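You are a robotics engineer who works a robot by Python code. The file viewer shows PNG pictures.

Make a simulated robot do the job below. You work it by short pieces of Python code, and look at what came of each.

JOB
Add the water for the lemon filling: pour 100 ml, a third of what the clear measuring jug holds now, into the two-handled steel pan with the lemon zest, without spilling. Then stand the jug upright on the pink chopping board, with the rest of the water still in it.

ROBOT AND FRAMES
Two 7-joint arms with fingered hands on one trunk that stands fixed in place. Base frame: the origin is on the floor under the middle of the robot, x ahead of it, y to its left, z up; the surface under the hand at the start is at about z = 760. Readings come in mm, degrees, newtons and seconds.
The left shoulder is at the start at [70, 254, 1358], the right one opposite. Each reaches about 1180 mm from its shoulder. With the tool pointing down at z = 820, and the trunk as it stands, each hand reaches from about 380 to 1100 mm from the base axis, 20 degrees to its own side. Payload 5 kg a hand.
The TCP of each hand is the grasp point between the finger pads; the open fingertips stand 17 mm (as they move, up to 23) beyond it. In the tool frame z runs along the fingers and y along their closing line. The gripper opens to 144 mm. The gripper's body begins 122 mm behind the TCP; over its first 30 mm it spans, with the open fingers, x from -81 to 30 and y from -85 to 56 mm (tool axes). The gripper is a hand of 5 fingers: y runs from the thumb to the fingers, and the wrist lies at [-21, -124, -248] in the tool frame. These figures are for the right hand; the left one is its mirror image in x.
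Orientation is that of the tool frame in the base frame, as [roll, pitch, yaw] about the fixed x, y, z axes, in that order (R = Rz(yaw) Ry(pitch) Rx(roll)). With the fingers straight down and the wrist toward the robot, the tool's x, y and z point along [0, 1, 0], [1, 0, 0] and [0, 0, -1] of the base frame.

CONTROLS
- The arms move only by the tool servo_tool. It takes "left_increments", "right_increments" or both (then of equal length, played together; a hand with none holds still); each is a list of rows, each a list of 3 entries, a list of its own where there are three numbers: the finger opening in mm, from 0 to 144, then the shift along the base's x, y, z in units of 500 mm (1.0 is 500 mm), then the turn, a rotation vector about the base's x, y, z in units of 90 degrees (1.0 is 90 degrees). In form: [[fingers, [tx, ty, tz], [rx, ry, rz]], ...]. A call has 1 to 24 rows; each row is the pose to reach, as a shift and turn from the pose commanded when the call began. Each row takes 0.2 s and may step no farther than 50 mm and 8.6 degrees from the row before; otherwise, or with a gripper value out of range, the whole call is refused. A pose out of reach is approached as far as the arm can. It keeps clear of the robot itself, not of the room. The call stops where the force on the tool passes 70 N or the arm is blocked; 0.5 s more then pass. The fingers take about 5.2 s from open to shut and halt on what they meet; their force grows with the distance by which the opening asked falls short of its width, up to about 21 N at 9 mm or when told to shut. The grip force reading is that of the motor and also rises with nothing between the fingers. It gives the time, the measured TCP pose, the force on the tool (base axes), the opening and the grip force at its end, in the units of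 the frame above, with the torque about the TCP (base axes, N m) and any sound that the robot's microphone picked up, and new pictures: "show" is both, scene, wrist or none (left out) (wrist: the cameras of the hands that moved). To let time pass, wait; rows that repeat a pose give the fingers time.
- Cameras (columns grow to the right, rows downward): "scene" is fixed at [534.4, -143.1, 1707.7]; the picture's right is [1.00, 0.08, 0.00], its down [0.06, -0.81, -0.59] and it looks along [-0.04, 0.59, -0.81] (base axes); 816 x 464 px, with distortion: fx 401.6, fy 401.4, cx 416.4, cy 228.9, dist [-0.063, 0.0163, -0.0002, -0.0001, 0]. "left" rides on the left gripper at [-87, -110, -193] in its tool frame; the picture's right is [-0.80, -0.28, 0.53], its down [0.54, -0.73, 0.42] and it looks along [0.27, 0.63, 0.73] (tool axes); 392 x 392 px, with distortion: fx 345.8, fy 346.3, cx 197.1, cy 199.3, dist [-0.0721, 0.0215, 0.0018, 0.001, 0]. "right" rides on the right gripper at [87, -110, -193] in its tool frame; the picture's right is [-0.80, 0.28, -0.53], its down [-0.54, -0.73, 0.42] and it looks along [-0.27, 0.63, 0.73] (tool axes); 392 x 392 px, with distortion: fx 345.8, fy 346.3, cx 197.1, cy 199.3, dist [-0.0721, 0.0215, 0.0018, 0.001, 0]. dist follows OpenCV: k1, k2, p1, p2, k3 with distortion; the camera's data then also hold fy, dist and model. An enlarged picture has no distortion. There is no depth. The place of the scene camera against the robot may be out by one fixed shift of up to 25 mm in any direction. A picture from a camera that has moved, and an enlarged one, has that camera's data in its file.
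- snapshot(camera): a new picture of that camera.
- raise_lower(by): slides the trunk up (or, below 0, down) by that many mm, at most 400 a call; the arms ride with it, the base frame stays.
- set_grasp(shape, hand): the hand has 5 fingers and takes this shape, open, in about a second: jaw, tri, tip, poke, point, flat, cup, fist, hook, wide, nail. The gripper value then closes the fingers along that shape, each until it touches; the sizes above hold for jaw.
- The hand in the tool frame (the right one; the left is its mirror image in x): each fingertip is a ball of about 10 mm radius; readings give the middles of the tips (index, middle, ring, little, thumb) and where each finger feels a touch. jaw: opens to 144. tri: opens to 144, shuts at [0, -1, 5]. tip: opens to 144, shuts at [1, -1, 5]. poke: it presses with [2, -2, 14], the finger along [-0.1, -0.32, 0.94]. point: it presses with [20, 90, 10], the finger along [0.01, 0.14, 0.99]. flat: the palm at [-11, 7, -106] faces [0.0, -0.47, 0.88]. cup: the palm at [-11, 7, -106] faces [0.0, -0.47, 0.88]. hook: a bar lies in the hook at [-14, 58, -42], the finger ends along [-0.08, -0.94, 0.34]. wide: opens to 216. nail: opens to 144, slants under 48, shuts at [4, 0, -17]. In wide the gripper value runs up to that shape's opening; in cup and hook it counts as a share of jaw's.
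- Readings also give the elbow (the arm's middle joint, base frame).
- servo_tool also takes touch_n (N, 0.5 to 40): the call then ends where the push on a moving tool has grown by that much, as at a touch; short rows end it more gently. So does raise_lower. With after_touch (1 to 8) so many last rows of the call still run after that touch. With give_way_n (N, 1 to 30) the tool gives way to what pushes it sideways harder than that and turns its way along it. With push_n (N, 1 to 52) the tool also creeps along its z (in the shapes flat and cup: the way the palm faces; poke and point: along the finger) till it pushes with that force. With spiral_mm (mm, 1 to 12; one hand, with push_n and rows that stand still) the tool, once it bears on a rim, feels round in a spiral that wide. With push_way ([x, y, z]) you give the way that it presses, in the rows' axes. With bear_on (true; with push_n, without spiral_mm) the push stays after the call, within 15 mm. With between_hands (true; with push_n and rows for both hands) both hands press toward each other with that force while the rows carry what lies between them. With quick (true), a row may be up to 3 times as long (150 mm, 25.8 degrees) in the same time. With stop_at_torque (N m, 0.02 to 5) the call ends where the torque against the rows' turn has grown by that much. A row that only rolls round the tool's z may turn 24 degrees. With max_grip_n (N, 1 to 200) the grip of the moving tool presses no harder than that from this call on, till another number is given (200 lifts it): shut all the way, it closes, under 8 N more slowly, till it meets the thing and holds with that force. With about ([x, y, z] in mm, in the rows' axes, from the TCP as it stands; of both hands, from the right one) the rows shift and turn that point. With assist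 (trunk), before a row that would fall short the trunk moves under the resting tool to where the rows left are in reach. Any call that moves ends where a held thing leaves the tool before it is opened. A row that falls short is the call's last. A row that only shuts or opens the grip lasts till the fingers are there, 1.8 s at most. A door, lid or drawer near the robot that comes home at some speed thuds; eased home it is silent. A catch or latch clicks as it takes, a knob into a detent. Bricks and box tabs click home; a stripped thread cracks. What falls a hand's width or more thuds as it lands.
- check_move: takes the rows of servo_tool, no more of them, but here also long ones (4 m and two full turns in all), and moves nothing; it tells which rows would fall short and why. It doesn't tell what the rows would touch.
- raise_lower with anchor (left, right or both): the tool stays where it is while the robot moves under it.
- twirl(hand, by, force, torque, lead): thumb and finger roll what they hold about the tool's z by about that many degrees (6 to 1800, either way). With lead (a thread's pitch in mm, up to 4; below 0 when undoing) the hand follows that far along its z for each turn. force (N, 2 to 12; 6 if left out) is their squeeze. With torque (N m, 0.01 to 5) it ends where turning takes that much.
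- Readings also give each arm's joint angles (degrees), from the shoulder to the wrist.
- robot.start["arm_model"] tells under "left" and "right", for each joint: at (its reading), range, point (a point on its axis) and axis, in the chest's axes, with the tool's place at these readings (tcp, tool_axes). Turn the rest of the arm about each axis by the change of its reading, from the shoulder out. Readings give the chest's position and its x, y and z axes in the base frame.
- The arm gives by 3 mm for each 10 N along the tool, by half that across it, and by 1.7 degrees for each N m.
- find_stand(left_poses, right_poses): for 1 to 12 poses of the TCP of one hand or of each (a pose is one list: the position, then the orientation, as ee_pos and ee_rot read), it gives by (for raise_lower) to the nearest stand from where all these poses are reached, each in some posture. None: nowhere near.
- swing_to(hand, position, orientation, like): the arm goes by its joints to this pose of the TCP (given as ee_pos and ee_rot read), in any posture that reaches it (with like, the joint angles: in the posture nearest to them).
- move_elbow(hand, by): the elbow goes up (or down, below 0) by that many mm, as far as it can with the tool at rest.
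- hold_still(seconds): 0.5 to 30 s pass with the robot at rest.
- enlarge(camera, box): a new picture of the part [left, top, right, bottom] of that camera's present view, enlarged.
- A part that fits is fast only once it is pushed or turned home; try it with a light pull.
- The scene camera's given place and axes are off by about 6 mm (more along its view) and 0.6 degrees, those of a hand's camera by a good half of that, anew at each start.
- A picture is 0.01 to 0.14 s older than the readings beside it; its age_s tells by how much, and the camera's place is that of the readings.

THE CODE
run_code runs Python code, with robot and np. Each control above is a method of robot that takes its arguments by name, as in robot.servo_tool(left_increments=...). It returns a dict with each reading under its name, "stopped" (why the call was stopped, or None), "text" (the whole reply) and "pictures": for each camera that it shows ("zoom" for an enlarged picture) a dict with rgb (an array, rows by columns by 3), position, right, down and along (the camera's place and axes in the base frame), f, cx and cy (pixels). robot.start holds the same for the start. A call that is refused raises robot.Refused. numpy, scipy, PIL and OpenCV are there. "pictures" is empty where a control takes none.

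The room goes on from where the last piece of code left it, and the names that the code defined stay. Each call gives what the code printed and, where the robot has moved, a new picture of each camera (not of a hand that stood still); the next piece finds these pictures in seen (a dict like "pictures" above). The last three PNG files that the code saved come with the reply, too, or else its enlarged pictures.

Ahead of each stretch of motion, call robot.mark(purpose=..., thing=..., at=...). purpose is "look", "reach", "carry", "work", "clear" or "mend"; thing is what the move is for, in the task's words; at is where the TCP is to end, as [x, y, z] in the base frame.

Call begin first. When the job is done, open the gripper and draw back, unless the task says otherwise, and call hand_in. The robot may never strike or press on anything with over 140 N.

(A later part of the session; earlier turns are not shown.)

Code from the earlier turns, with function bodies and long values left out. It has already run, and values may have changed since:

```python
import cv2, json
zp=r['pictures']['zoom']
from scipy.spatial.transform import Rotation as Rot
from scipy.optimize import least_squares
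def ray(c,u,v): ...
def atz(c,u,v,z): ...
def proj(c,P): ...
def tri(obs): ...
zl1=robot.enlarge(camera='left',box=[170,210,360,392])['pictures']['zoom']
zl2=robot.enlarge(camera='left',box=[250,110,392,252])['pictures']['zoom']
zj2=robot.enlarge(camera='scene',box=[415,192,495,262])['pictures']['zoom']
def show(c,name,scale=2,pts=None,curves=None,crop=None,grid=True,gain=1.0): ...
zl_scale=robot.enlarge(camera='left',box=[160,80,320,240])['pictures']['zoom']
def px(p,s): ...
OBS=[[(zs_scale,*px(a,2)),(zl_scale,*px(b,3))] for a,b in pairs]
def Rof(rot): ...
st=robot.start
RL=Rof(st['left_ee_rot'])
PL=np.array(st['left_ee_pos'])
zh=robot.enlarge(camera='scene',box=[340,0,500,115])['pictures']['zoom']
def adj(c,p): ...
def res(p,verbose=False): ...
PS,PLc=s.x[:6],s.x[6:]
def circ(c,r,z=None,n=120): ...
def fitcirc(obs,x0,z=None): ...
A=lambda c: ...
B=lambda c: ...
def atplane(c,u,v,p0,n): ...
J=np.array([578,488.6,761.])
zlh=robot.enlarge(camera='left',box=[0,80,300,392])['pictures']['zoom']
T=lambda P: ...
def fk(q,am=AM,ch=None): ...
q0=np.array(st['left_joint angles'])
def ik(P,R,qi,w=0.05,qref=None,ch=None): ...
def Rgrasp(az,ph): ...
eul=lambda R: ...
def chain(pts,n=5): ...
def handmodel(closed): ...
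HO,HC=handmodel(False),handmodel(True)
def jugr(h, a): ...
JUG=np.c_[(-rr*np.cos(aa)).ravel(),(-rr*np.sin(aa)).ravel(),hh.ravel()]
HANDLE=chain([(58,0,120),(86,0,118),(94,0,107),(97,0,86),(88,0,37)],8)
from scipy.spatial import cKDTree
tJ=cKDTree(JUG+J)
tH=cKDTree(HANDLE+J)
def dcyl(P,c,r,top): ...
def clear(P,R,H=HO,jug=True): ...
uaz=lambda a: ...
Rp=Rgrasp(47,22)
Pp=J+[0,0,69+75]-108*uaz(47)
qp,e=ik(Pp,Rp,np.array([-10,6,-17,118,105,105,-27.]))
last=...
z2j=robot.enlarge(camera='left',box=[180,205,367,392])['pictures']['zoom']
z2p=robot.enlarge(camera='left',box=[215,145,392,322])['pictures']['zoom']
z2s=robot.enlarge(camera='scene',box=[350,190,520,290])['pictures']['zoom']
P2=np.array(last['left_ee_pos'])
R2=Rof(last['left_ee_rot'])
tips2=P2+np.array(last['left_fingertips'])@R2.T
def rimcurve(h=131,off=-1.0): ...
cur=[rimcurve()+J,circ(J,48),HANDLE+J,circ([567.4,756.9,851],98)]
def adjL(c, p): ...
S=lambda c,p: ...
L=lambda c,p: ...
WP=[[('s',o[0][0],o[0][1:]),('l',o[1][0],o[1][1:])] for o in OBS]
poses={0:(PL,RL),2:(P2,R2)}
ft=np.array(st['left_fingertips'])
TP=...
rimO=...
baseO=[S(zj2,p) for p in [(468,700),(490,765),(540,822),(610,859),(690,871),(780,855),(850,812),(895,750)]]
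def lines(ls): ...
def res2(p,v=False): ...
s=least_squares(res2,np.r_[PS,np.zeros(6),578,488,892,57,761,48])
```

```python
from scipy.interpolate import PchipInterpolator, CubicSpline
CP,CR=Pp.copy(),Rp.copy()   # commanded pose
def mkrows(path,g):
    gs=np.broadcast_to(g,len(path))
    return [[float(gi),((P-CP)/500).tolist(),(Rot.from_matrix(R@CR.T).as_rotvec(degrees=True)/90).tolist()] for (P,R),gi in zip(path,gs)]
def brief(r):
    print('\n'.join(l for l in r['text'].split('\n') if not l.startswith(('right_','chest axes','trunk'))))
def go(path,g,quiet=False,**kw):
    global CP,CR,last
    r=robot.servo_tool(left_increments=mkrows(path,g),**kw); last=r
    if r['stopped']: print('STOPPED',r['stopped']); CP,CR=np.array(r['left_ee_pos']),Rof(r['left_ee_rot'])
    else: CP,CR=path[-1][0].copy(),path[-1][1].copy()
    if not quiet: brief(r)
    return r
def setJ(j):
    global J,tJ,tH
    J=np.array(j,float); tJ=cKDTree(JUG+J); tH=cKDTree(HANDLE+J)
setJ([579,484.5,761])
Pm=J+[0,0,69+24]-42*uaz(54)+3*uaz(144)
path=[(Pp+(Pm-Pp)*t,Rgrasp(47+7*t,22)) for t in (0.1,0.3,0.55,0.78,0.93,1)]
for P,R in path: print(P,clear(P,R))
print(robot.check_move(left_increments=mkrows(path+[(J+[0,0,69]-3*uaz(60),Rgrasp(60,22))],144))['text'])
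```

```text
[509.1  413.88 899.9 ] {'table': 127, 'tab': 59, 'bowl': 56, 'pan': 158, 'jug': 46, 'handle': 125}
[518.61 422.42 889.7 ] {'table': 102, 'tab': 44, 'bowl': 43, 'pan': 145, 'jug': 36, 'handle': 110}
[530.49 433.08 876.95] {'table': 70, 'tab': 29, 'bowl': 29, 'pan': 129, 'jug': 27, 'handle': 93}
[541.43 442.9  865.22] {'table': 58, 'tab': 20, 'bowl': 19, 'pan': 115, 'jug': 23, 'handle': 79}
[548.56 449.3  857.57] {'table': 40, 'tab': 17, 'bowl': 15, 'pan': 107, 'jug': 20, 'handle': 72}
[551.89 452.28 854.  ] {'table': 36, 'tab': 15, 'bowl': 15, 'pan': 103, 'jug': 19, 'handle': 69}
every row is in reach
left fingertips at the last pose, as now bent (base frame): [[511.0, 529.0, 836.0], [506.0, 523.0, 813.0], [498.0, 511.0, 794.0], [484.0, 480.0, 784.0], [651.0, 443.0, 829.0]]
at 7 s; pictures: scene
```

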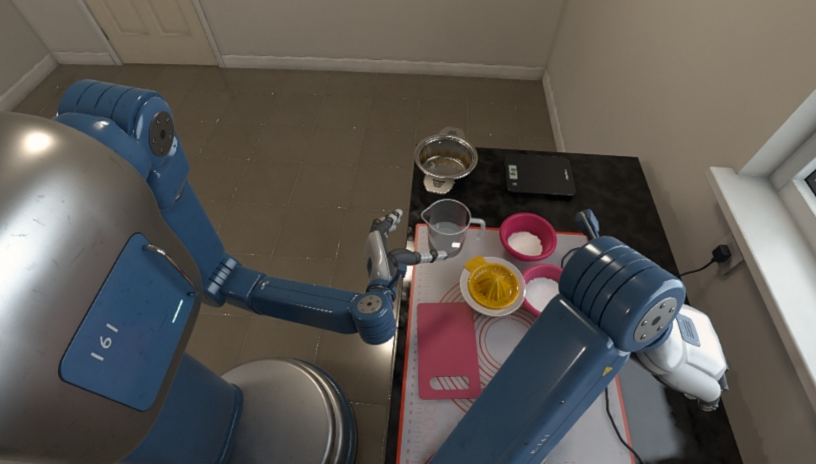

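```python
F0=[(st['left_force'],st['left_torque']),(last['left_force'],last['left_torque'])]
r=go(path,144)
P3=np.array(r['left_ee_pos']);R3=Rof(r['left_ee_rot']);poses[3]=(P3,R3)
z3j=robot.enlarge(camera='left',box=[160,160,392,392])['pictures']['zoom']
z3s=robot.enlarge(camera='scene',box=[370,195,510,285])['pictures']['zoom']
p=s.x; Jb=np.array([p[12],p[13],p[14]-131])
cur=[rimcurve(off=-0.5)+Jb,HANDLE+Jb]
show(adjL(z3j,p[6:12]),'a.png',3,curves=cur,gain=1.3); c=adj(z3s,p[:6]); show(c,'b.png',2,curves=cur,pts=proj(c,P3+ft@R3.T))
```

```text
time: 9.0
left_ee_pos: [551.0, 450.6, 855.0]
left_ee_rot: [-180.0, 68.2, -126.0]
left_force: [-0.8, 0.9, -0.3]
left_torque: [-0.01, 0.0, 0.0]
left_finger_gap: 143.9
left_grasp_force: 0.1
left_shape: jaw
left_fingertips: [[-8.7, 80.9, 4.6], [16.0, 81.8, 5.6], [38.9, 83.1, 0.0], [61.0, 79.9, -26.7], [-0.6, -83.5, 3.4]]
left_joint angles: [-3.0, 0.7, -9.3, 103.2, 105.6, 104.5, -19.5]
left_elbow: [79.9, 252.9, 889.4]
left joints allow a turn about the tool's z of: [200.0, -40.0]
chest position: [6.5, 0.9, 1356.7]
at 9 s; pictures: scene, left, a.png, b.png
```

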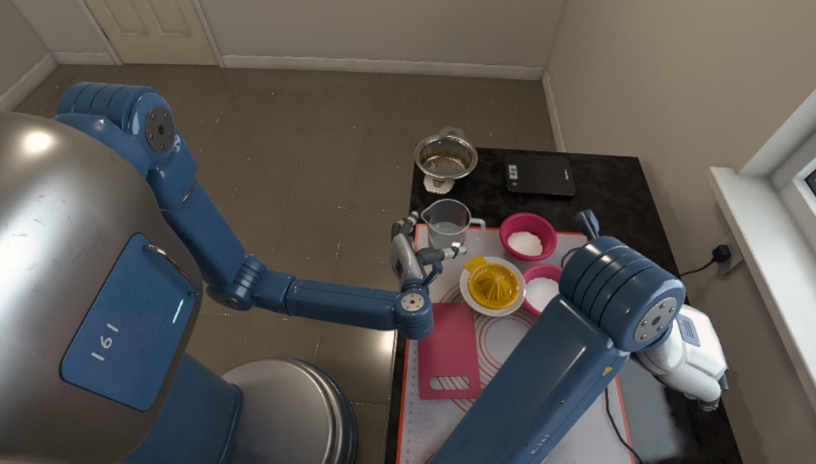

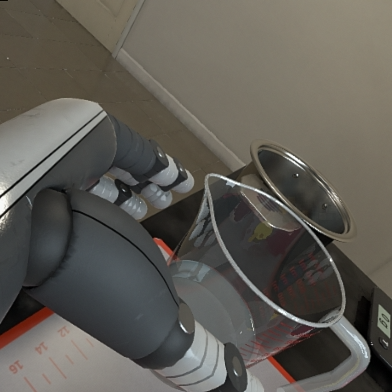

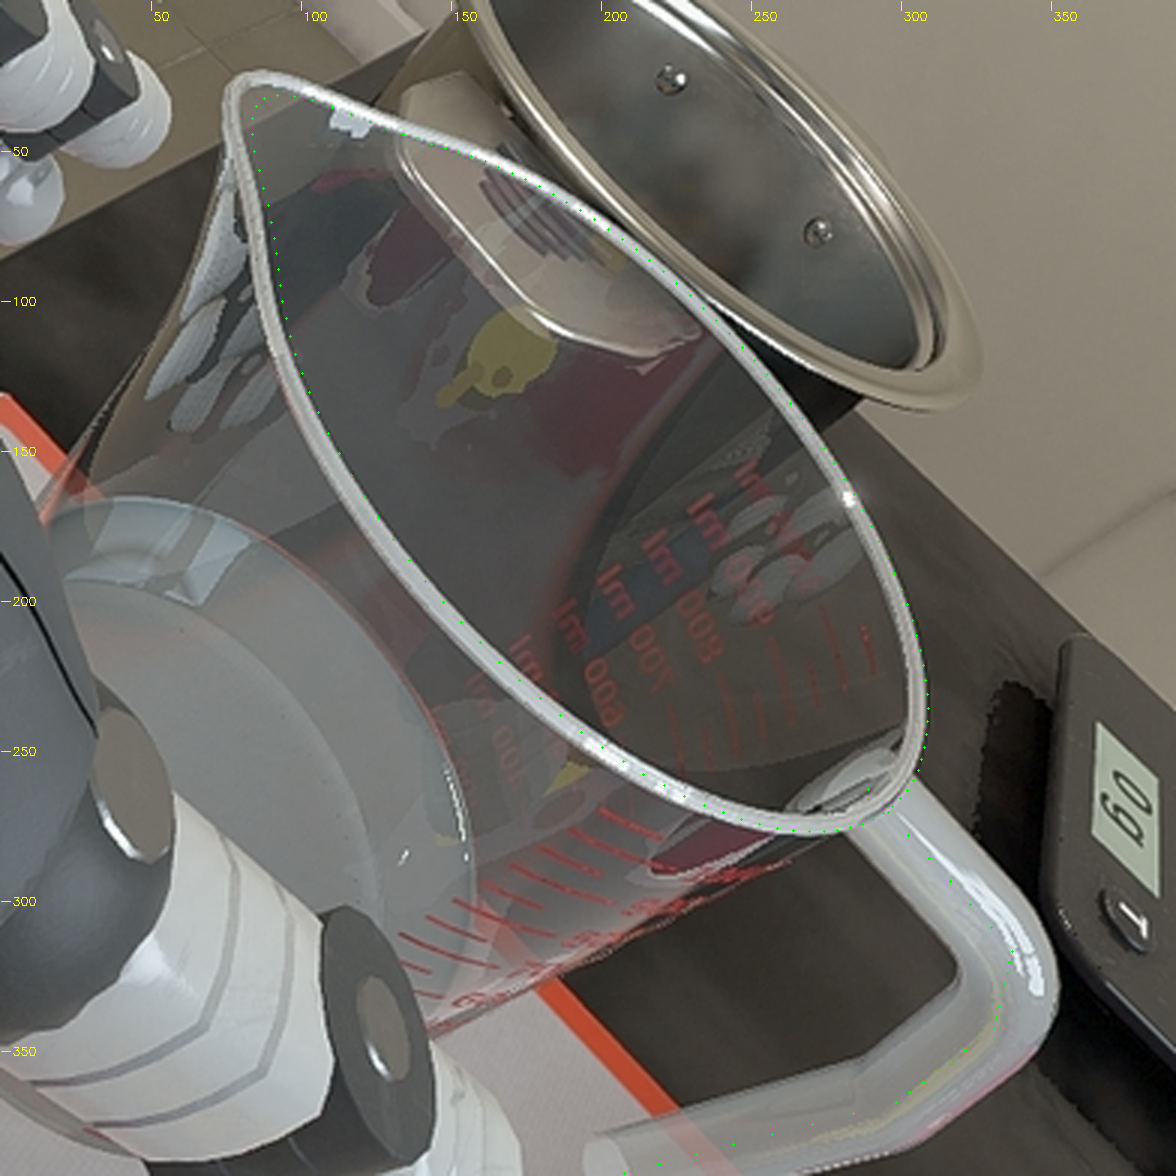

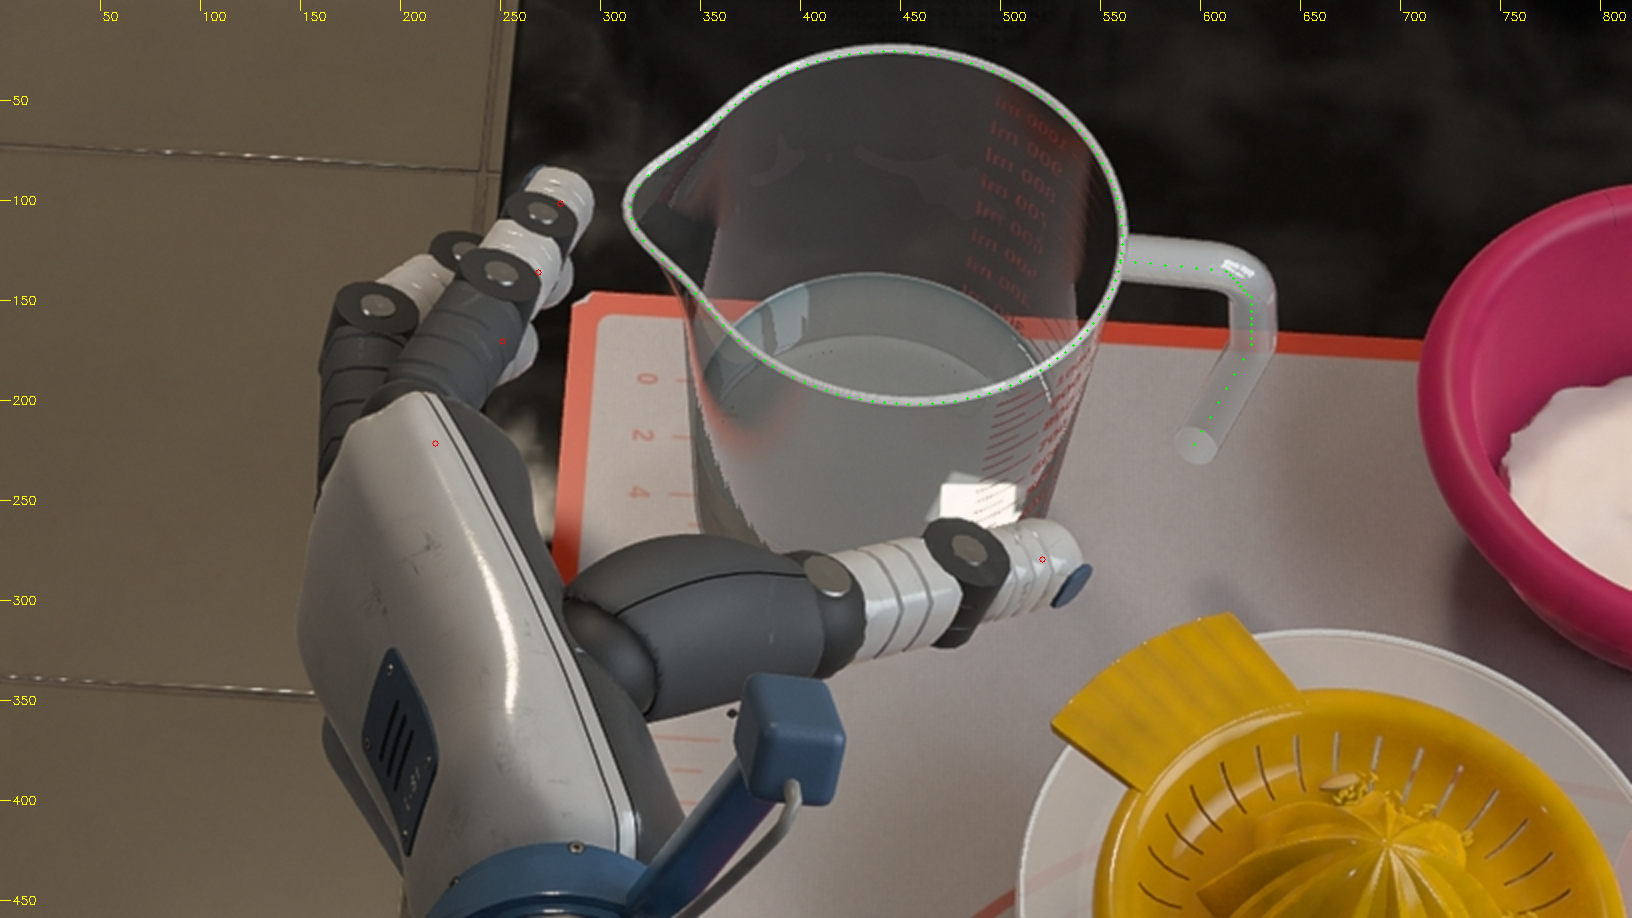

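```python
for i,pp in {0:(1096,720),1:(1157,771),2:(1161,897),3:(1093,837),8:(819,232),13:(671,79),9:(482,179),10:(545,258)}.items(): WP[i].append(L(z3j,pp))
for i,pp in {0:(540,213),1:(499,272),2:(970,549),3:(827,574),4:(377,306),5:(425,393),6:(560,202),7:(1043,560)}.items(): TP[i][1].append((3,S(z3s,pp)))
rimO+=[L(z3j,pp) for pp in [(600,217),(700,305),(790,402),(850,497),(900,610),(918,720),(890,795),(820,826),(740,816),(680,793),(595,743),(500,668),(420,582),(360,503)]]
spO=[S(zj2,(377,305)),L(z2j,(298,180)),L(z3j,(240,82))]
posecam={id(zlh):0,id(zl1):0,id(zl2):0,id(zl_scale):0,id(z2j):2,id(z2p):2,id(z3j):3}
panO=[S(zp,pp) for pp in [(524,420),(800,225),(1103,435),(820,635),(626,590),(1000,585),(600,290),(1000,277)]]+[L(zl1,pp) for pp in [(480,196),(735,304),(846,590),(760,870),(600,1025),(92,540),(220,318)]]+[L(z2p,pp) for pp in [(178,180),(250,97),(400,140),(812,640),(740,706),(600,670),(300,430)]]
def res3(p,v=False):
    pe={0:p[18:24],2:p[24:30],3:np.zeros(6)}
    def pose(j):
        Pj,Rj=poses[j]; return Pj+pe[j][:3],Rot.from_rotvec(np.radians(pe[j][3:])).as_matrix()@Rj
    cache={}
    def cam(o):
        k=id(o[1])
        if k not in cache:
            if o[0]=='s': c=adj(o[1],p[:6])
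            else:
                j=posecam[k]; c0=adjL(o[1],p[6:12]); c=adj(c0,pe[j]); Pj,Rj=pose(j); c['position']=Pj+Rj@poses[j][1].T@(c0['position']-poses[j][0])
            cache[k]=c
        return cache[k]
    ln=lambda o:(cam(o)['position'],ray(cam(o),*o[2]))
    out=[]
    for i,w in enumerate(WP):
        P,e=lines([ln(o) for o in w]); out+=list(e/0.5)
        if i==4: out.append((P[2]-p[16])/1)
        if v: print('W',i,P,np.abs(e).max().round(2))
    if v: print('spout',lines([ln(o) for o in spO]))
    for k,w in TP:
        ls=[]
        for j,o in w:
            a,d=ln(o); Pj,Rj=pose(j); ls.append(((a-Pj)@Rj,d@Rj))
        P,e=lines(ls); out+=list(e/(0.5 if k is None else 1))
        if k is not None: out+=list((P-k)/2)
        if v: print('T',k,P,np.abs(e).max().round(2))
    out+=[(np.linalg.norm(atz(cam(o),*o[2],p[14])[:2]-p[12:14])-p[15])/0.6 for o in rimO]
    out+=[(np.linalg.norm(atz(cam(o),*o[2],p[16])[:2]-p[12:14])-p[17])/0.5 for o in baseO]
    out+=[(np.linalg.norm(atz(cam(o),*o[2],p[32])[:2]-p[30:32])-p[33])/1.5 for o in panO]
    out+=[(p[16]-761)/3]+list(p[:3]/14)+list(p[3:6]/0.45)+list(p[6:9]/2.5)+list(p[9:12]/0.25)+list(p[18:21]/1.5)+list(p[21:24]/.15)+list(p[24:27]/.5)+list(p[27:30]/.1)
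    return np.array(out)
s3=least_squares(res3,np.r_[s.x,np.zeros(12),567,757,850,98]); print(s3.x,s3.cost); _=res3(s3.x,True)
```

```text
[  2.69 -14.99  22.13  -0.54  -0.39  -0.17   0.61   2.79  -2.79  -0.25  -0.18  -0.34 578.99 482.18 891.79  57.34 759.02  47.92  -1.76   1.54  -3.07  -0.02
  -0.1   -0.08   0.01   0.03  -0.21   0.01   0.17   0.16 567.11 758.36 843.04  99.7 ] 115.54165266927673
W 0 [780.32 802.71 773.99] 0.23
W 1 [802.95 801.99 775.56] 0.5
W 2 [804.15 742.13 774.77] 0.64
W 3 [779.99 741.94 775.03] 1.41
W 4 [977.65 524.6  757.79] 0.31
W 5 [967.03 792.58 775.06] 0.1
W 6 [967.04 752.92 774.78] 0.3
W 7 [667.09 482.3  797.63] 0.31
W 8 [613.86 826.16 819.92] 0.37
W 9 [534.27 637.22 835.57] 1.71
W 10 [556.65 633.84 834.83] 0.82
W 11 [530.9  660.61 835.46] 0.6
W 12 [568.81 654.42 835.33] 0.26
W 13 [544.89 839.42 818.83] 0.8
spout (array([507.57, 479.85, 892.67]), array([ 0.68, -1.  , -0.78,  0.2 , -0.19, -0.27, -0.8 ,  0.63,  1.51]))
T None [-20.3   73.7  -16.22] 1.26
T None [-22.83  61.89 -50.19] 0.61
T None [-15.18 -74.58 -26.03] 0.4
T None [-21.35 -59.97 -72.28] 0.63
T None [  3.92  90.08 -57.3 ] 0.64
T None [ -28.82   38.19 -111.54] 0.53
T [-8.7 80.9  4.6] [-9.29 81.11  5.69] 0.8
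T [ -0.6 -83.5   3.4] [  0.98 -82.54   6.65] 0.55
T [16.  81.8  5.6] [15.04 80.67  6.78] 0.21
T [38.9 83.1  0. ] [35.93 78.67 -2.17] 0.27
at 9 s; pictures: none, as the robot has not moved
```

```python
PS=s3.x[:6];PLc=s3.x[6:12]
A=lambda c:adj(c,PS); B=lambda c:adjL(c,PLc)
setJ([579,482.5,761]); PAN=np.array([567,758,847.])
PG=J+[0,0,69]-1*uaz(60); RG=Rgrasp(60,22)
robot.mark(purpose='reach',thing='clear measuring jug',at=PG.tolist())
path=[(Pm+(PG-Pm)*t,Rgrasp(54+6*t,22)) for t in (0.12,0.35,0.6,0.82,0.95,1)]
for P,R in path: print(P,clear(P,R))
path+=[(PG,RG)]*3
r=go(path,[144]*6+[130,114,97])
z4j=robot.enlarge(camera='left',box=[140,140,392,392])['pictures']['zoom']
z4s=robot.enlarge(camera='scene',box=[370,195,510,285])['pictures']['zoom']
cur=[rimcurve(off=-0.5)+J,HANDLE+J]
show(B(z4j),'a.png',3,curves=cur,gain=1.3); show(A(z4s),'b.png',2,curves=cur)
```

```text
[555.08 455.81 851.12] {'table': 33, 'tab': 15, 'bowl': 15, 'pan': 99, 'jug': 17, 'handle': 63}
[561.2  462.56 845.6 ] {'table': 28, 'tab': 13, 'bowl': 17, 'pan': 92, 'jug': 14, 'handle': 57}
[567.85 469.89 839.6 ] {'table': 22, 'tab': 15, 'bowl': 19, 'pan': 85, 'jug': 11, 'handle': 48}
[573.71 476.35 834.32] {'table': 17, 'tab': 16, 'bowl': 20, 'pan': 79, 'jug': 7, 'handle': 37}
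[577.17 480.17 831.2 ] {'table': 13, 'tab': 17, 'bowl': 20, 'pan': 75, 'jug': 5, 'handle': 31}
[578.5  481.63 830.  ] {'table': 12, 'tab': 17, 'bowl': 20, 'pan': 74, 'jug': 4, 'handle': 28}
time: 13.1
left_ee_pos: [578.0, 481.3, 829.9]
left_ee_rot: [180.0, 68.0, -120.0]
left_force: [1.1, -1.0, -0.2]
left_mean force: [0.75, -0.25, -0.02]
left_torque: [-0.05, 0.03, 0.01]
left_finger_gap: 103.8
left_grasp_force: 18.7
left_shape: jaw
left_fingertips: [[-9.1, 61.5, 5.9], [14.6, 62.2, 5.7], [39.5, 60.1, -0.1], [59.9, 62.0, -18.1], [-0.8, -59.0, 4.7]]
left_touch: [[-9.1, 54.9, 4.7], [14.3, 54.6, 4.6], [36.7, 52.0, 3.1], -, [-0.7, -50.1, 5.1]]
left_joint angles: [3.0, -0.2, -5.0, 93.4, 106.3, 105.3, -15.4]
left_elbow: [130.1, 246.4, 892.3]
left joints allow a turn about the tool's z of: [200.0, -40.0]
chest position: [6.3, 1.2, 1357.2]
at 13 s; pictures: scene, left, a.png, b.png
```

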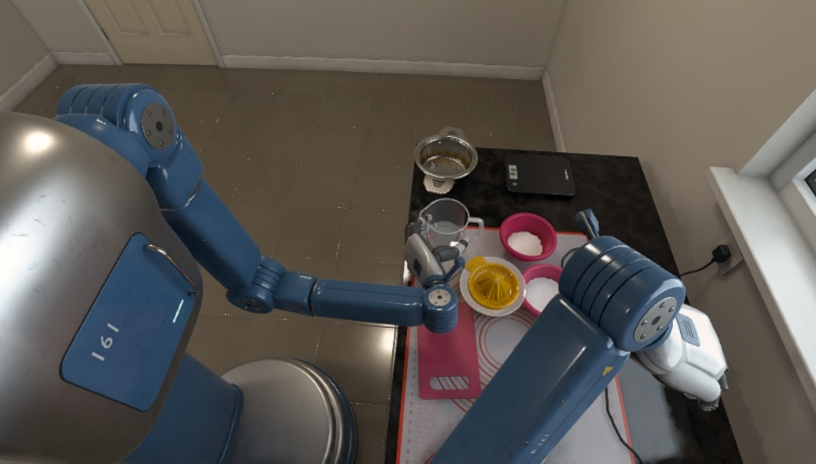

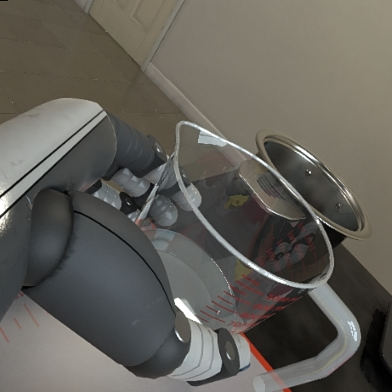

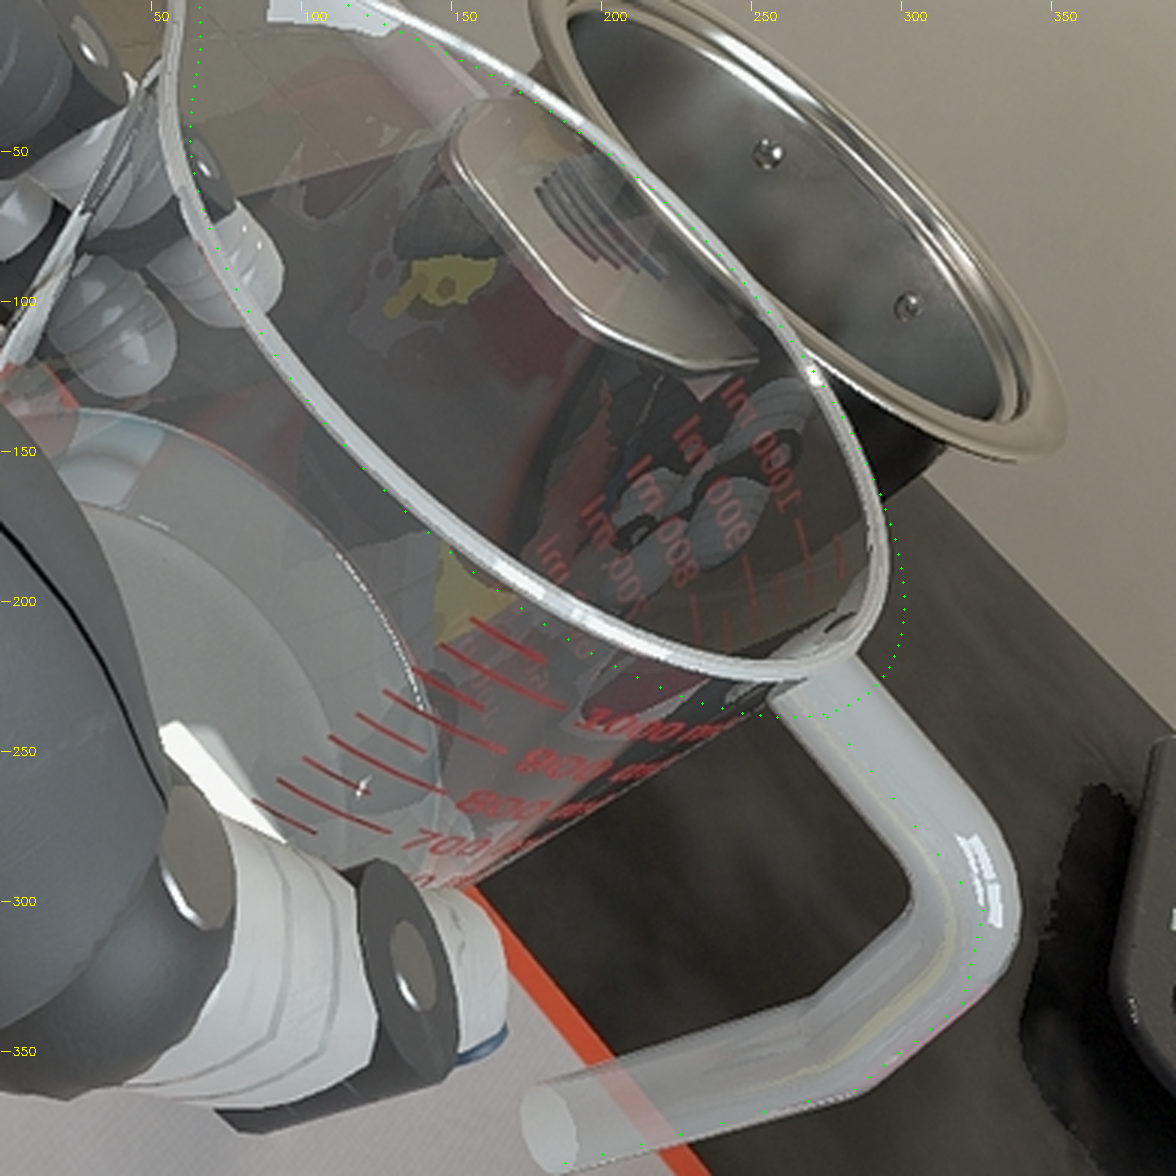

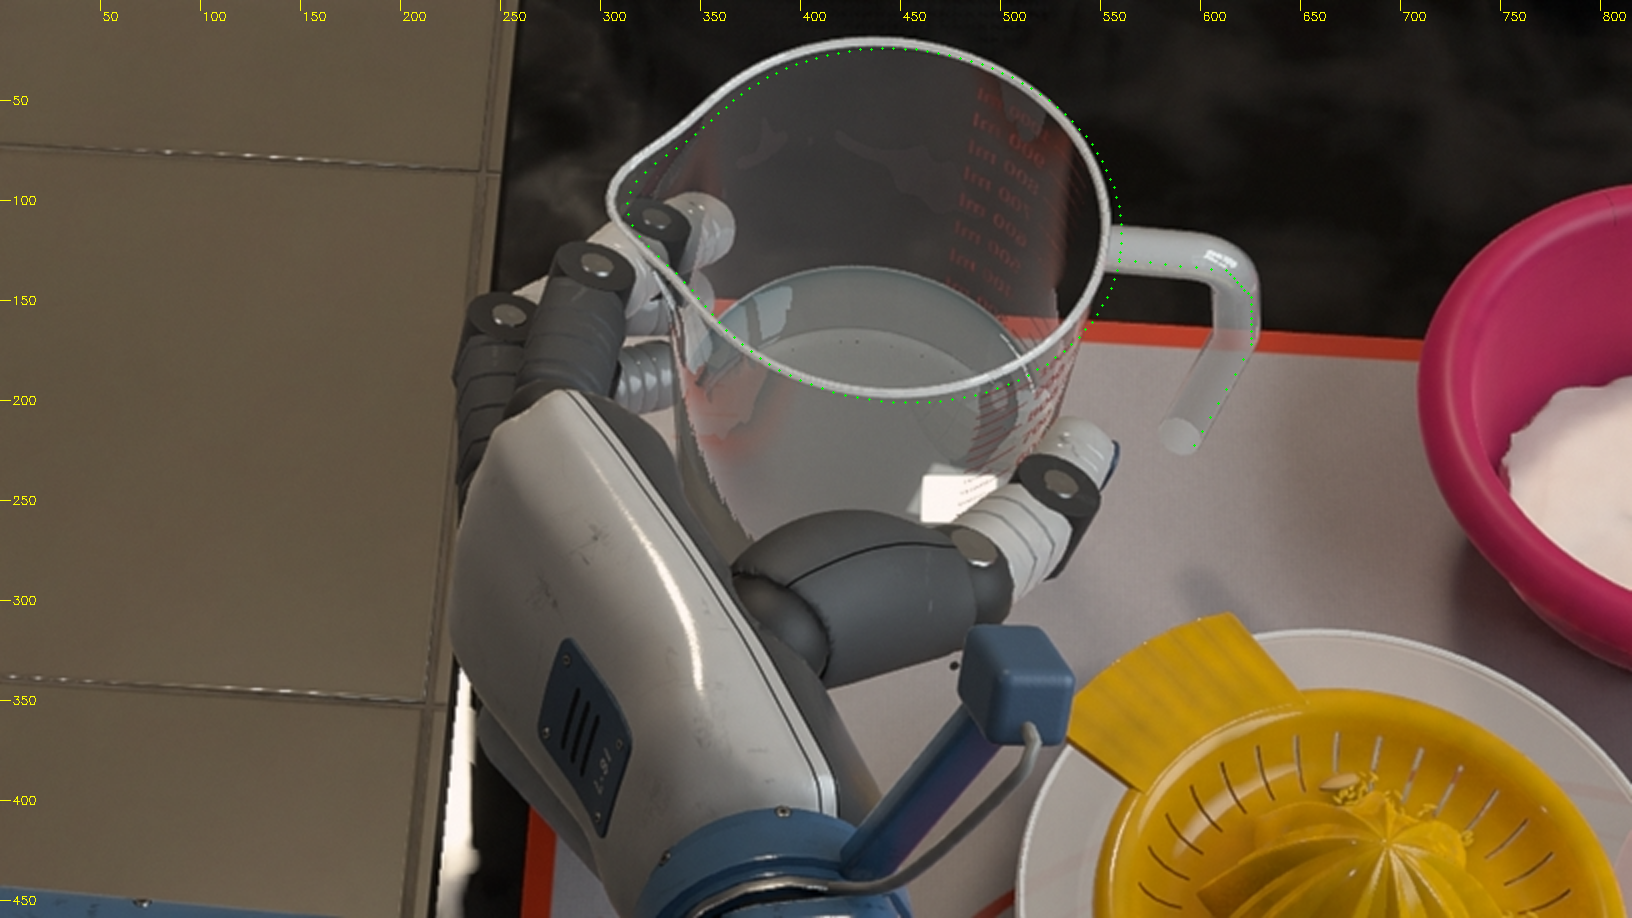

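```python
P4=np.array(last['left_ee_pos']);R4=Rof(last['left_ee_rot'])
BOXJ=[112,112,392,392]
ref=robot.enlarge(camera='left',box=BOXJ)['pictures']['zoom']
J0=np.array([579,482.2,761.])
def polar(P,j=J0): d=P-j; return round(float(np.hypot(d[0],d[1])),1),round(float(np.degrees(np.arctan2(-d[1],-d[0]))),1)
print([polar(atz(A(zj2),*px(p,2),891.8)) for p in [(580,131),(520,170),(470,213),(420,245),(390,273),(377,305),(388,337),(420,375),(460,413),(505,463),(560,505),(620,533)]])
print([polar(atz(B(z2j),*px(p,3),891.8)) for p in [(665,262),(570,210),(480,188),(400,178),(335,166),(305,174),(292,205),(310,270),(345,370),(378,470),(420,565)]])
def hitcone(c,u,v,j,r0,k,near=True):
    d=ray(c,u,v);o=c['position']-j
    a=d[0]**2+d[1]**2-(k*d[2])**2; b=2*(o[0]*d[0]+o[1]*d[1]-k*d[2]*(r0+k*o[2])); cc=o[0]**2+o[1]**2-(r0+k*o[2])**2
    t=(-b+(-1 if near else 1)*np.sqrt(b*b-4*a*cc))/(2*a); return o+t*d
rim4=[(A(z4s),*px(p,2)) for p in [(875,42),(1000,70),(1075,135),(1107,235),(1070,325),(990,378),(900,393),(800,377),(740,340),(760,74)]]+[(B(z4j),*px(p,3)) for p in [(600,140),(720,255),(815,372),(865,480),(879,570),(845,645),(760,672),(660,652),(540,595),(420,510),(320,410)]]
print(fitcirc(rim4,[575,485,57,892]))
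J4=np.r_[fitcirc(rim4,[575,485,57,892])[0][:2],761]
for ml,p in {1050:(510,642),1000:(500,679),950:(450,690),900:(445,723),850:(390,735),800:(385,768),750:(335,778),700:(332,809),650:(285,818)}.items():
    print(ml,hitcone(B(z4j),*px(p,3),J4,48.8,0.073))
# water edge and inner bottom, from three views
wat=[(A(zj2),*px(p,2)) for p in [(690,390),(600,404),(530,440),(790,411),(860,452),(905,500)]]+[(B(z2j),*px(p,3)) for p in [(190,531),(300,559),(400,635),(480,742),(525,850),(541,950)]]+[(B(z3j),*px(p,3)) for p in [(130,495),(240,522),(340,597),(420,705),(463,820),(475,900)]]
print('water',fitcirc(wat,[579,482,50,800]))
bot=[(A(zj2),*px(p,2)) for p in [(680,471),(600,482),(770,488),(830,520)]]+[(B(z2j),*px(p,3)) for p in [(240,632),(320,697),(390,795),(430,890),(445,970)]]+[(B(z3j),*px(p,3)) for p in [(190,605),(270,675),(335,770),(375,870)]]
print('bottom',fitcirc(bot,[579,482,48,765]))
# silhouettes: distance of the ray from the axis
def sil(c,u,v,j):
    d=ray(c,u,v);o=c['position']-j; t=np.linspace(50,1400,20000); Q=o+t[:,None]*d; f=np.hypot(Q[:,0],Q[:,1])-0.073*Q[:,2]; i=f.argmin(); return round(f[i],1),round(Q[i,2])
print([sil(B(z2j),*px(p,3),J0) for p in [(520,1103),(690,1027),(850,955),(60,600),(130,512)]],[sil(A(zj2),*px(p,2),J0) for p in [(460,600),(464,690),(950,600),(915,700),(985,490)]])
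print([atplane(B(z2j),*px(p,3),J0,[0,1,0])-J0 for p in [(286,220),(272,290),(255,350),(238,390),(190,445),(130,512)]])
show(B(ref),'a.png',3,curves=[rimcurve(off=-0.5)+J4],gain=1.3)
```

```text
[(56.9, -56.4), (56.4, -39.8), (58.1, -24.5), (64.3, -13.6), (68.5, -6.3), (70.2, 0.7), (68.0, 7.3), (63.0, 16.2), (58.4, 26.9), (56.9, 41.6), (56.6, 56.4), (56.3, 69.9)]
[(57.2, -76.5), (57.1, -56.1), (57.2, -35.4), (61.3, -18.2), (68.1, -7.8), (70.4, -1.7), (69.6, 5.2), (64.1, 13.9), (58.0, 28.3), (56.5, 43.6), (56.7, 57.2)]
(array([575.49, 484.58,  56.84, 891.81]), np.float64(0.7821334806418723))
1050 [ 28.77 -50.22 124.35]
1000 [ 31.02 -48.39 118.96]
950 [ 28.53 -49.46 113.72]
900 [ 30.88 -47.6  108.81]
850 [ 28.02 -48.83 102.67]
800 [ 30.45 -46.88  97.34]
750 [ 27.67 -48.09  91.5 ]
700 [ 30.16 -46.11  86.21]
650 [ 27.4  -47.31  80.43]
water (array([578.72, 481.31,  52.58, 798.17]), np.float64(0.9750371369574804))
bottom (array([576.69, 472.84,  53.18, 779.19]), np.float64(1.3244541642880616))
[(np.float64(50.1), 56), (np.float64(49.9), 90), (np.float64(49.7), 119), (np.float64(47.4), 32), (np.float64(48.1), 58)] [(np.float64(48.2), 35), (np.float64(48.9), 0), (np.float64(49.9), 58), (np.float64(49.4), 18), (np.float64(49.7), 99)]
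[array([-67.87,  -0.  , 124.01]), array([-62.08,  -0.  , 113.02]), array([-57.47,  -0.  , 102.65]), array([-54.91,  -0.  ,  94.81]), array([-53.92,  -0.  ,  80.39]), array([-52.81,  -0.  ,  61.66])]
at 13 s; pictures: a.png
```

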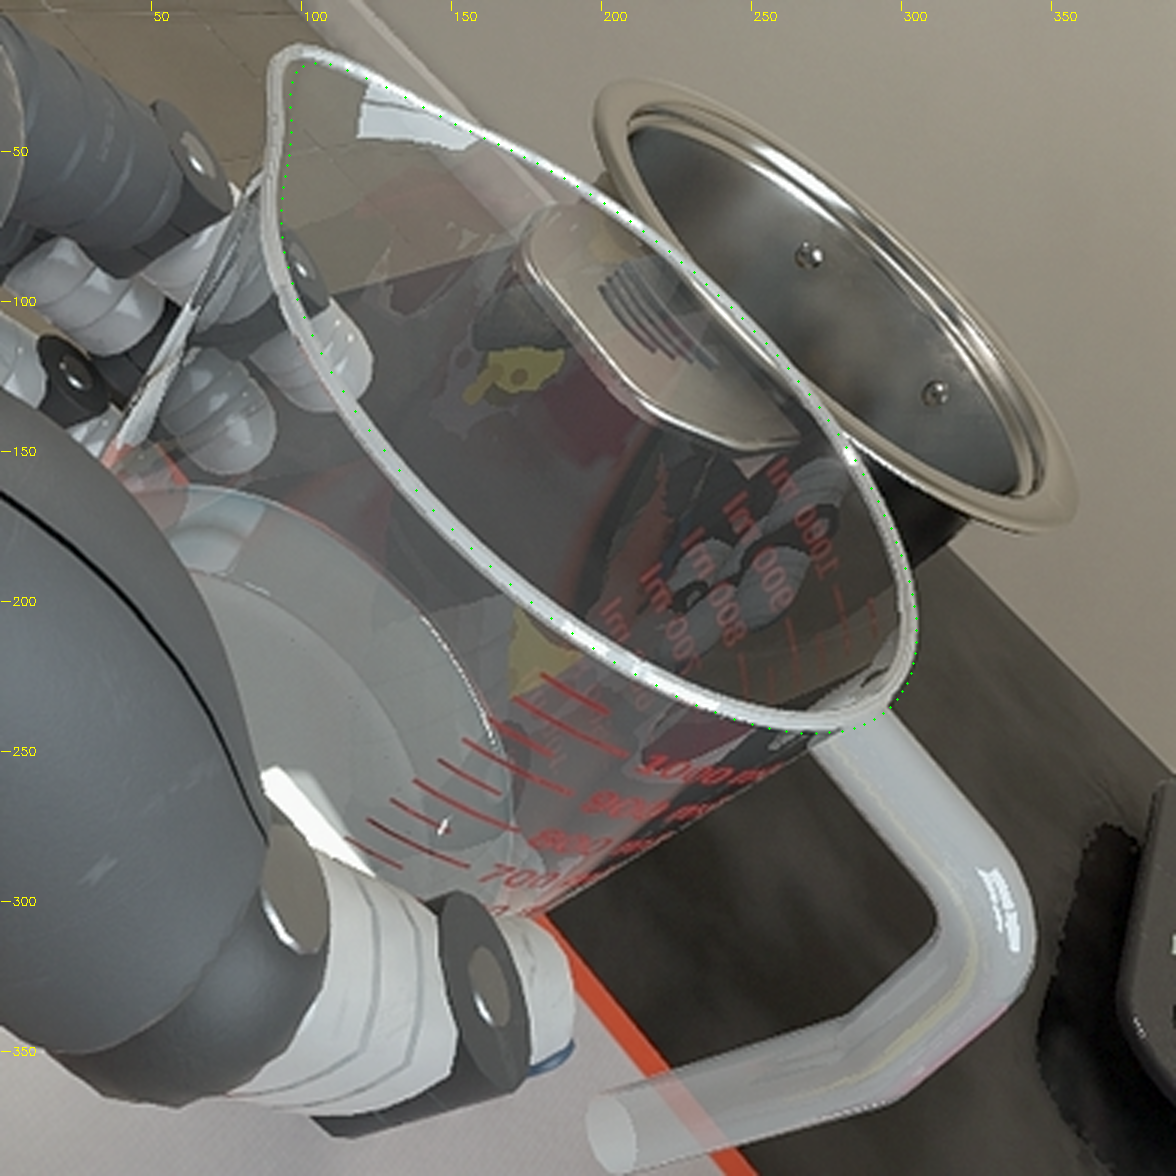

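```python
def rin(h,a,r0=48.7,k=0.055):
    a=(a+np.pi)%(2*np.pi)-np.pi
    return r0+k*h+13.5*np.clip((h-92)/39,0,1)**1.3*np.exp(-(a/0.31)**2)
def vox(h0=1.0,**kw):
    h=h0+(np.arange(130)+.5)*(131-h0)/130; a=(np.arange(144)+.5)*2*np.pi/144; f=np.sqrt((np.arange(50)+.5)/50)
    H,Aa,Ff=np.meshgrid(h,a,f,indexing='ij'); Rr=rin(H,Aa,**kw)
    w=0.5*Rr**2*(2*np.pi/144)*(131-h0)/130/50/1000
    return np.c_[(-Rr*Ff*np.cos(Aa)).ravel(),(-Rr*Ff*np.sin(Aa)).ravel(),H.ravel()],w.ravel()
VX,VW=vox(); LIP=np.array([-69.4,0,131])
print([(h,round(VW[VX[:,2]<h].sum())) for h in (27,40,80,119,124)])
def Vth(th,head=0,VX=VX,VW=VW):
    up=np.array([np.sin(np.radians(th)),0,np.cos(np.radians(th))]); return VW[VX@up<LIP@up+head].sum()
V2=vox(h0=-3,r0=46.8,k=0.07)
for th in range(52,68): print(th,round(Vth(th)),round(Vth(th,1)),round(Vth(th,0,*V2)))
# jug in hand
JT=(J4-P4)@R4; RJT=R4.T.copy()
def Rjug(beta,th): return Rot.from_euler('z',beta-180,degrees=True).as_matrix()@Rot.from_euler('y',-th,degrees=True).as_matrix()
def tool_from_lip(lip,beta,th):
    Rj=Rjug(beta,th); R=Rj@RJT.T; return np.array(lip)-Rj@LIP-R@JT,R
def tool_from_base(b,beta,th=0):
    Rj=Rjug(beta,th); R=Rj@RJT.T; return np.array(b)-R@JT,R
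JH=np.c_[JT+np.vstack([JUG[::7],HANDLE])@RJT.T,np.zeros(len(JUG[::7])+len(HANDLE))]
qg=np.array(last['left_joint angles'])
for beta in (180,160,140,120):
    q=qg
    for th,z in ((0,1005),(30,975),(50,950),(57,945),(65,945)):
        P,R=tool_from_lip([567,758,z],beta,th); q,e=ik(P,R,q)
        print(beta,th,P.round(0),q.round(0),round(e,1),fk(q)[2][[3,5]].round(0).tolist(),clear(P,R,HC,False)['pan'],clear(P,R,JH,False)['pan'])
```

```text
[(27, 200), (40, 304), (80, 644), (119, 1007), (124, 1056)]
52 350 363 356
53 329 341 335
54 308 321 314
55 288 300 294
56 269 280 273
57 250 261 254
58 231 242 235
59 214 224 216
60 196 207 199
61 180 190 182
62 164 173 165
63 148 158 149
64 134 142 134
65 120 128 119
66 106 114 105
67 94 101 92
180 0 [639. 755. 943.] [ 14.  18.  10.  89. 122.  94. -28.] 0.0 [[210.0, 405.0, 935.0], [628.0, 486.0, 1016.0]] 31 22
180 30 [660. 755. 957.] [ 13.  15.  14.  91. 124.  82.  -3.] 0.0 [[203.0, 380.0, 925.0], [614.0, 486.0, 1015.0]] 21 20
180 50 [661. 755. 965.] [ 11.  13.  16.  92. 124.  74.  16.] 0.0 [[190.0, 366.0, 918.0], [597.0, 486.0, 1004.0]] 11 34
180 57 [658. 755. 971.] [ 10.  12.  17.  93. 124.  71.  22.] 0.0 [[184.0, 362.0, 915.0], [591.0, 486.0, 1002.0]] 13 46
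180 65 [654. 755. 984.] [  9.  11.  18.  94. 123.  68.  29.] 0.0 [[179.0, 358.0, 913.0], [582.0, 486.0, 1005.0]] 21 64
160 0 [633. 730. 943.] [  0.  23.   9. 103. 135.  82. -33.] 0.0 [[108.0, 445.0, 930.0], [531.0, 482.0, 1016.0]] 31 22
160 30 [654. 723. 957.] [  0.  17.  15. 104. 138.  69. -11.] 0.0 [[105.0, 402.0, 914.0], [518.0, 487.0, 1015.0]] 21 20
160 50 [654. 723. 965.] [ -1.  13.  19. 105. 139.  58.   4.] 0.0 [[98.0, 372.0, 904.0], [503.0, 492.0, 1004.0]] 11 34
160 57 [652. 724. 971.] [ -1.  12.  21. 105. 139.  54.   9.] 0.0 [[96.0, 362.0, 902.0], [496.0, 495.0, 1002.0]] 13 46
160 65 [647. 725. 984.] [ -1.  10.  23. 106. 140.  51.  14.] 0.0 [[95.0, 351.0, 899.0], [489.0, 497.0, 1005.0]] 21 64
140 0 [620. 709. 943.] [-15.  33.  11. 112. 149.  67. -32.] 0.1 [[7.0, 516.0, 974.0], [439.0, 511.0, 1016.0]] 31 22
140 30 [636. 696. 957.] [-14.  25.  18. 112. 155.  54. -17.] 0.0 [[5.0, 462.0, 942.0], [428.0, 520.0, 1015.0]] 21 20
140 50 [637. 695. 965.] [-13.  20.  22. 111. 161.  44.  -7.] 0.0 [[3.0, 425.0, 926.0], [416.0, 530.0, 1004.0]] 11 34
140 57 [635. 697. 971.] [-13.  18.  24. 111. 163.  40.  -4.] 0.0 [[2.0, 414.0, 922.0], [411.0, 535.0, 1002.0]] 13 46
140 65 [631. 700. 984.] [-15.  21.  23. 112. 164.  38.   6.] 0.0 [[-9.0, 433.0, 932.0], [404.0, 540.0, 1005.0]] 21 63
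120 0 [600. 694. 943.] [-32.  47.  15. 114. 157.  48. -24.] 0.1 [[-66.0, 602.0, 1074.0], [362.0, 570.0, 1016.0]] 31 22
120 30 [611. 676. 957.] [-33.  47.  17. 114. 164.  37.  -0.] 0.0 [[-73.0, 602.0, 1078.0], [355.0, 582.0, 1015.0]] 21 20
120 50 [611. 675. 965.] [-35.  46.  18. 112. 164.  28.  19.] 0.0 [[-80.0, 601.0, 1079.0], [347.0, 596.0, 1003.0]] 11 34
120 57 [610. 677. 971.] [-35.  46.  19. 111. 164.  24.  25.] 0.0 [[-83.0, 598.0, 1078.0], [344.0, 602.0, 1002.0]] 13 46
120 65 [607. 681. 984.] [-36.  46.  20. 111. 164.  21.  33.] 0.0 [[-87.0, 597.0, 1079.0], [339.0, 609.0, 1005.0]] 21 63
at 13 s; pictures: none, as the robot has not moved
```

```python
G=92
ease=lambda n:(lambda t:t*t*(3-2*t))(np.arange(1,n+1)/n)
BETA=160
Pend,_=tool_from_lip([567,758,950],BETA,49)
robot.mark(purpose='carry',thing='clear measuring jug',at=Pend.tolist())
path=[(PG,RG)]
for t in ease(11):
    P,R=tool_from_base(J4+[6*t*t,30*t**3,112*t],180-4*t*t); path.append((P+(PG-P4)*(1-t),R))
for P,R in path[1::2]: print(clear(P,R,HC,False),clear(P,R,JH,False))
r=go(path,G)
z5=robot.enlarge(camera='left',box=BOXJ)['pictures']['zoom']
def blend(a,b,name):
    ga=cv2.cvtColor(a['rgb'],cv2.COLOR_RGB2GRAY);gb=cv2.cvtColor(b['rgb'],cv2.COLOR_RGB2GRAY)
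    show(dict(rgb=np.dstack([ga,gb,gb])),name,3,gain=1.3)
blend(ref,z5,'a.png')
```

```text
{'table': 12, 'tab': 31, 'bowl': 31, 'pan': 75} {'table': 3, 'tab': 50, 'bowl': 60, 'pan': 72}
{'table': 30, 'tab': 37, 'bowl': 36, 'pan': 75} {'table': 21, 'tab': 52, 'bowl': 61, 'pan': 72}
{'table': 58, 'tab': 52, 'bowl': 51, 'pan': 80} {'table': 48, 'tab': 55, 'bowl': 64, 'pan': 73}
{'table': 87, 'tab': 77, 'bowl': 74, 'pan': 83} {'table': 78, 'tab': 63, 'bowl': 71, 'pan': 68}
{'table': 111, 'tab': 101, 'bowl': 98, 'pan': 84} {'table': 102, 'tab': 82, 'bowl': 83, 'pan': 59}
{'table': 121, 'tab': 112, 'bowl': 109, 'pan': 83} {'table': 112, 'tab': 91, 'bowl': 91, 'pan': 56}
time: 15.8
left_ee_pos: [584.7, 510.0, 940.7]
left_ee_rot: [-179.4, 67.8, -123.2]
left_force: [0.2, -0.1, -4.0]
left_torque: [-0.01, -0.05, -0.01]
left_finger_gap: 101.0
left_grasp_force: 20.0
left_shape: jaw
left_fingertips: [[-8.0, 61.7, 5.9], [15.9, 62.1, 4.9], [39.3, 59.5, 0.2], [59.2, 58.7, -17.4], [-0.8, -59.0, 4.7]]
left_touch: [[-8.4, 55.5, 4.8], [15.3, 53.3, 5.4], [38.9, 51.7, 2.1], -, [0.0, -51.9, 5.4]]
left_joint angles: [3.9, 3.6, -4.4, 107.9, 107.2, 106.1, -31.4]
left_elbow: [136.4, 277.6, 893.9]
left joints allow a turn about the tool's z of: [190.0, -50.0]
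chest position: [6.4, 1.6, 1356.7]
at 16 s; pictures: scene, left, a.png
```

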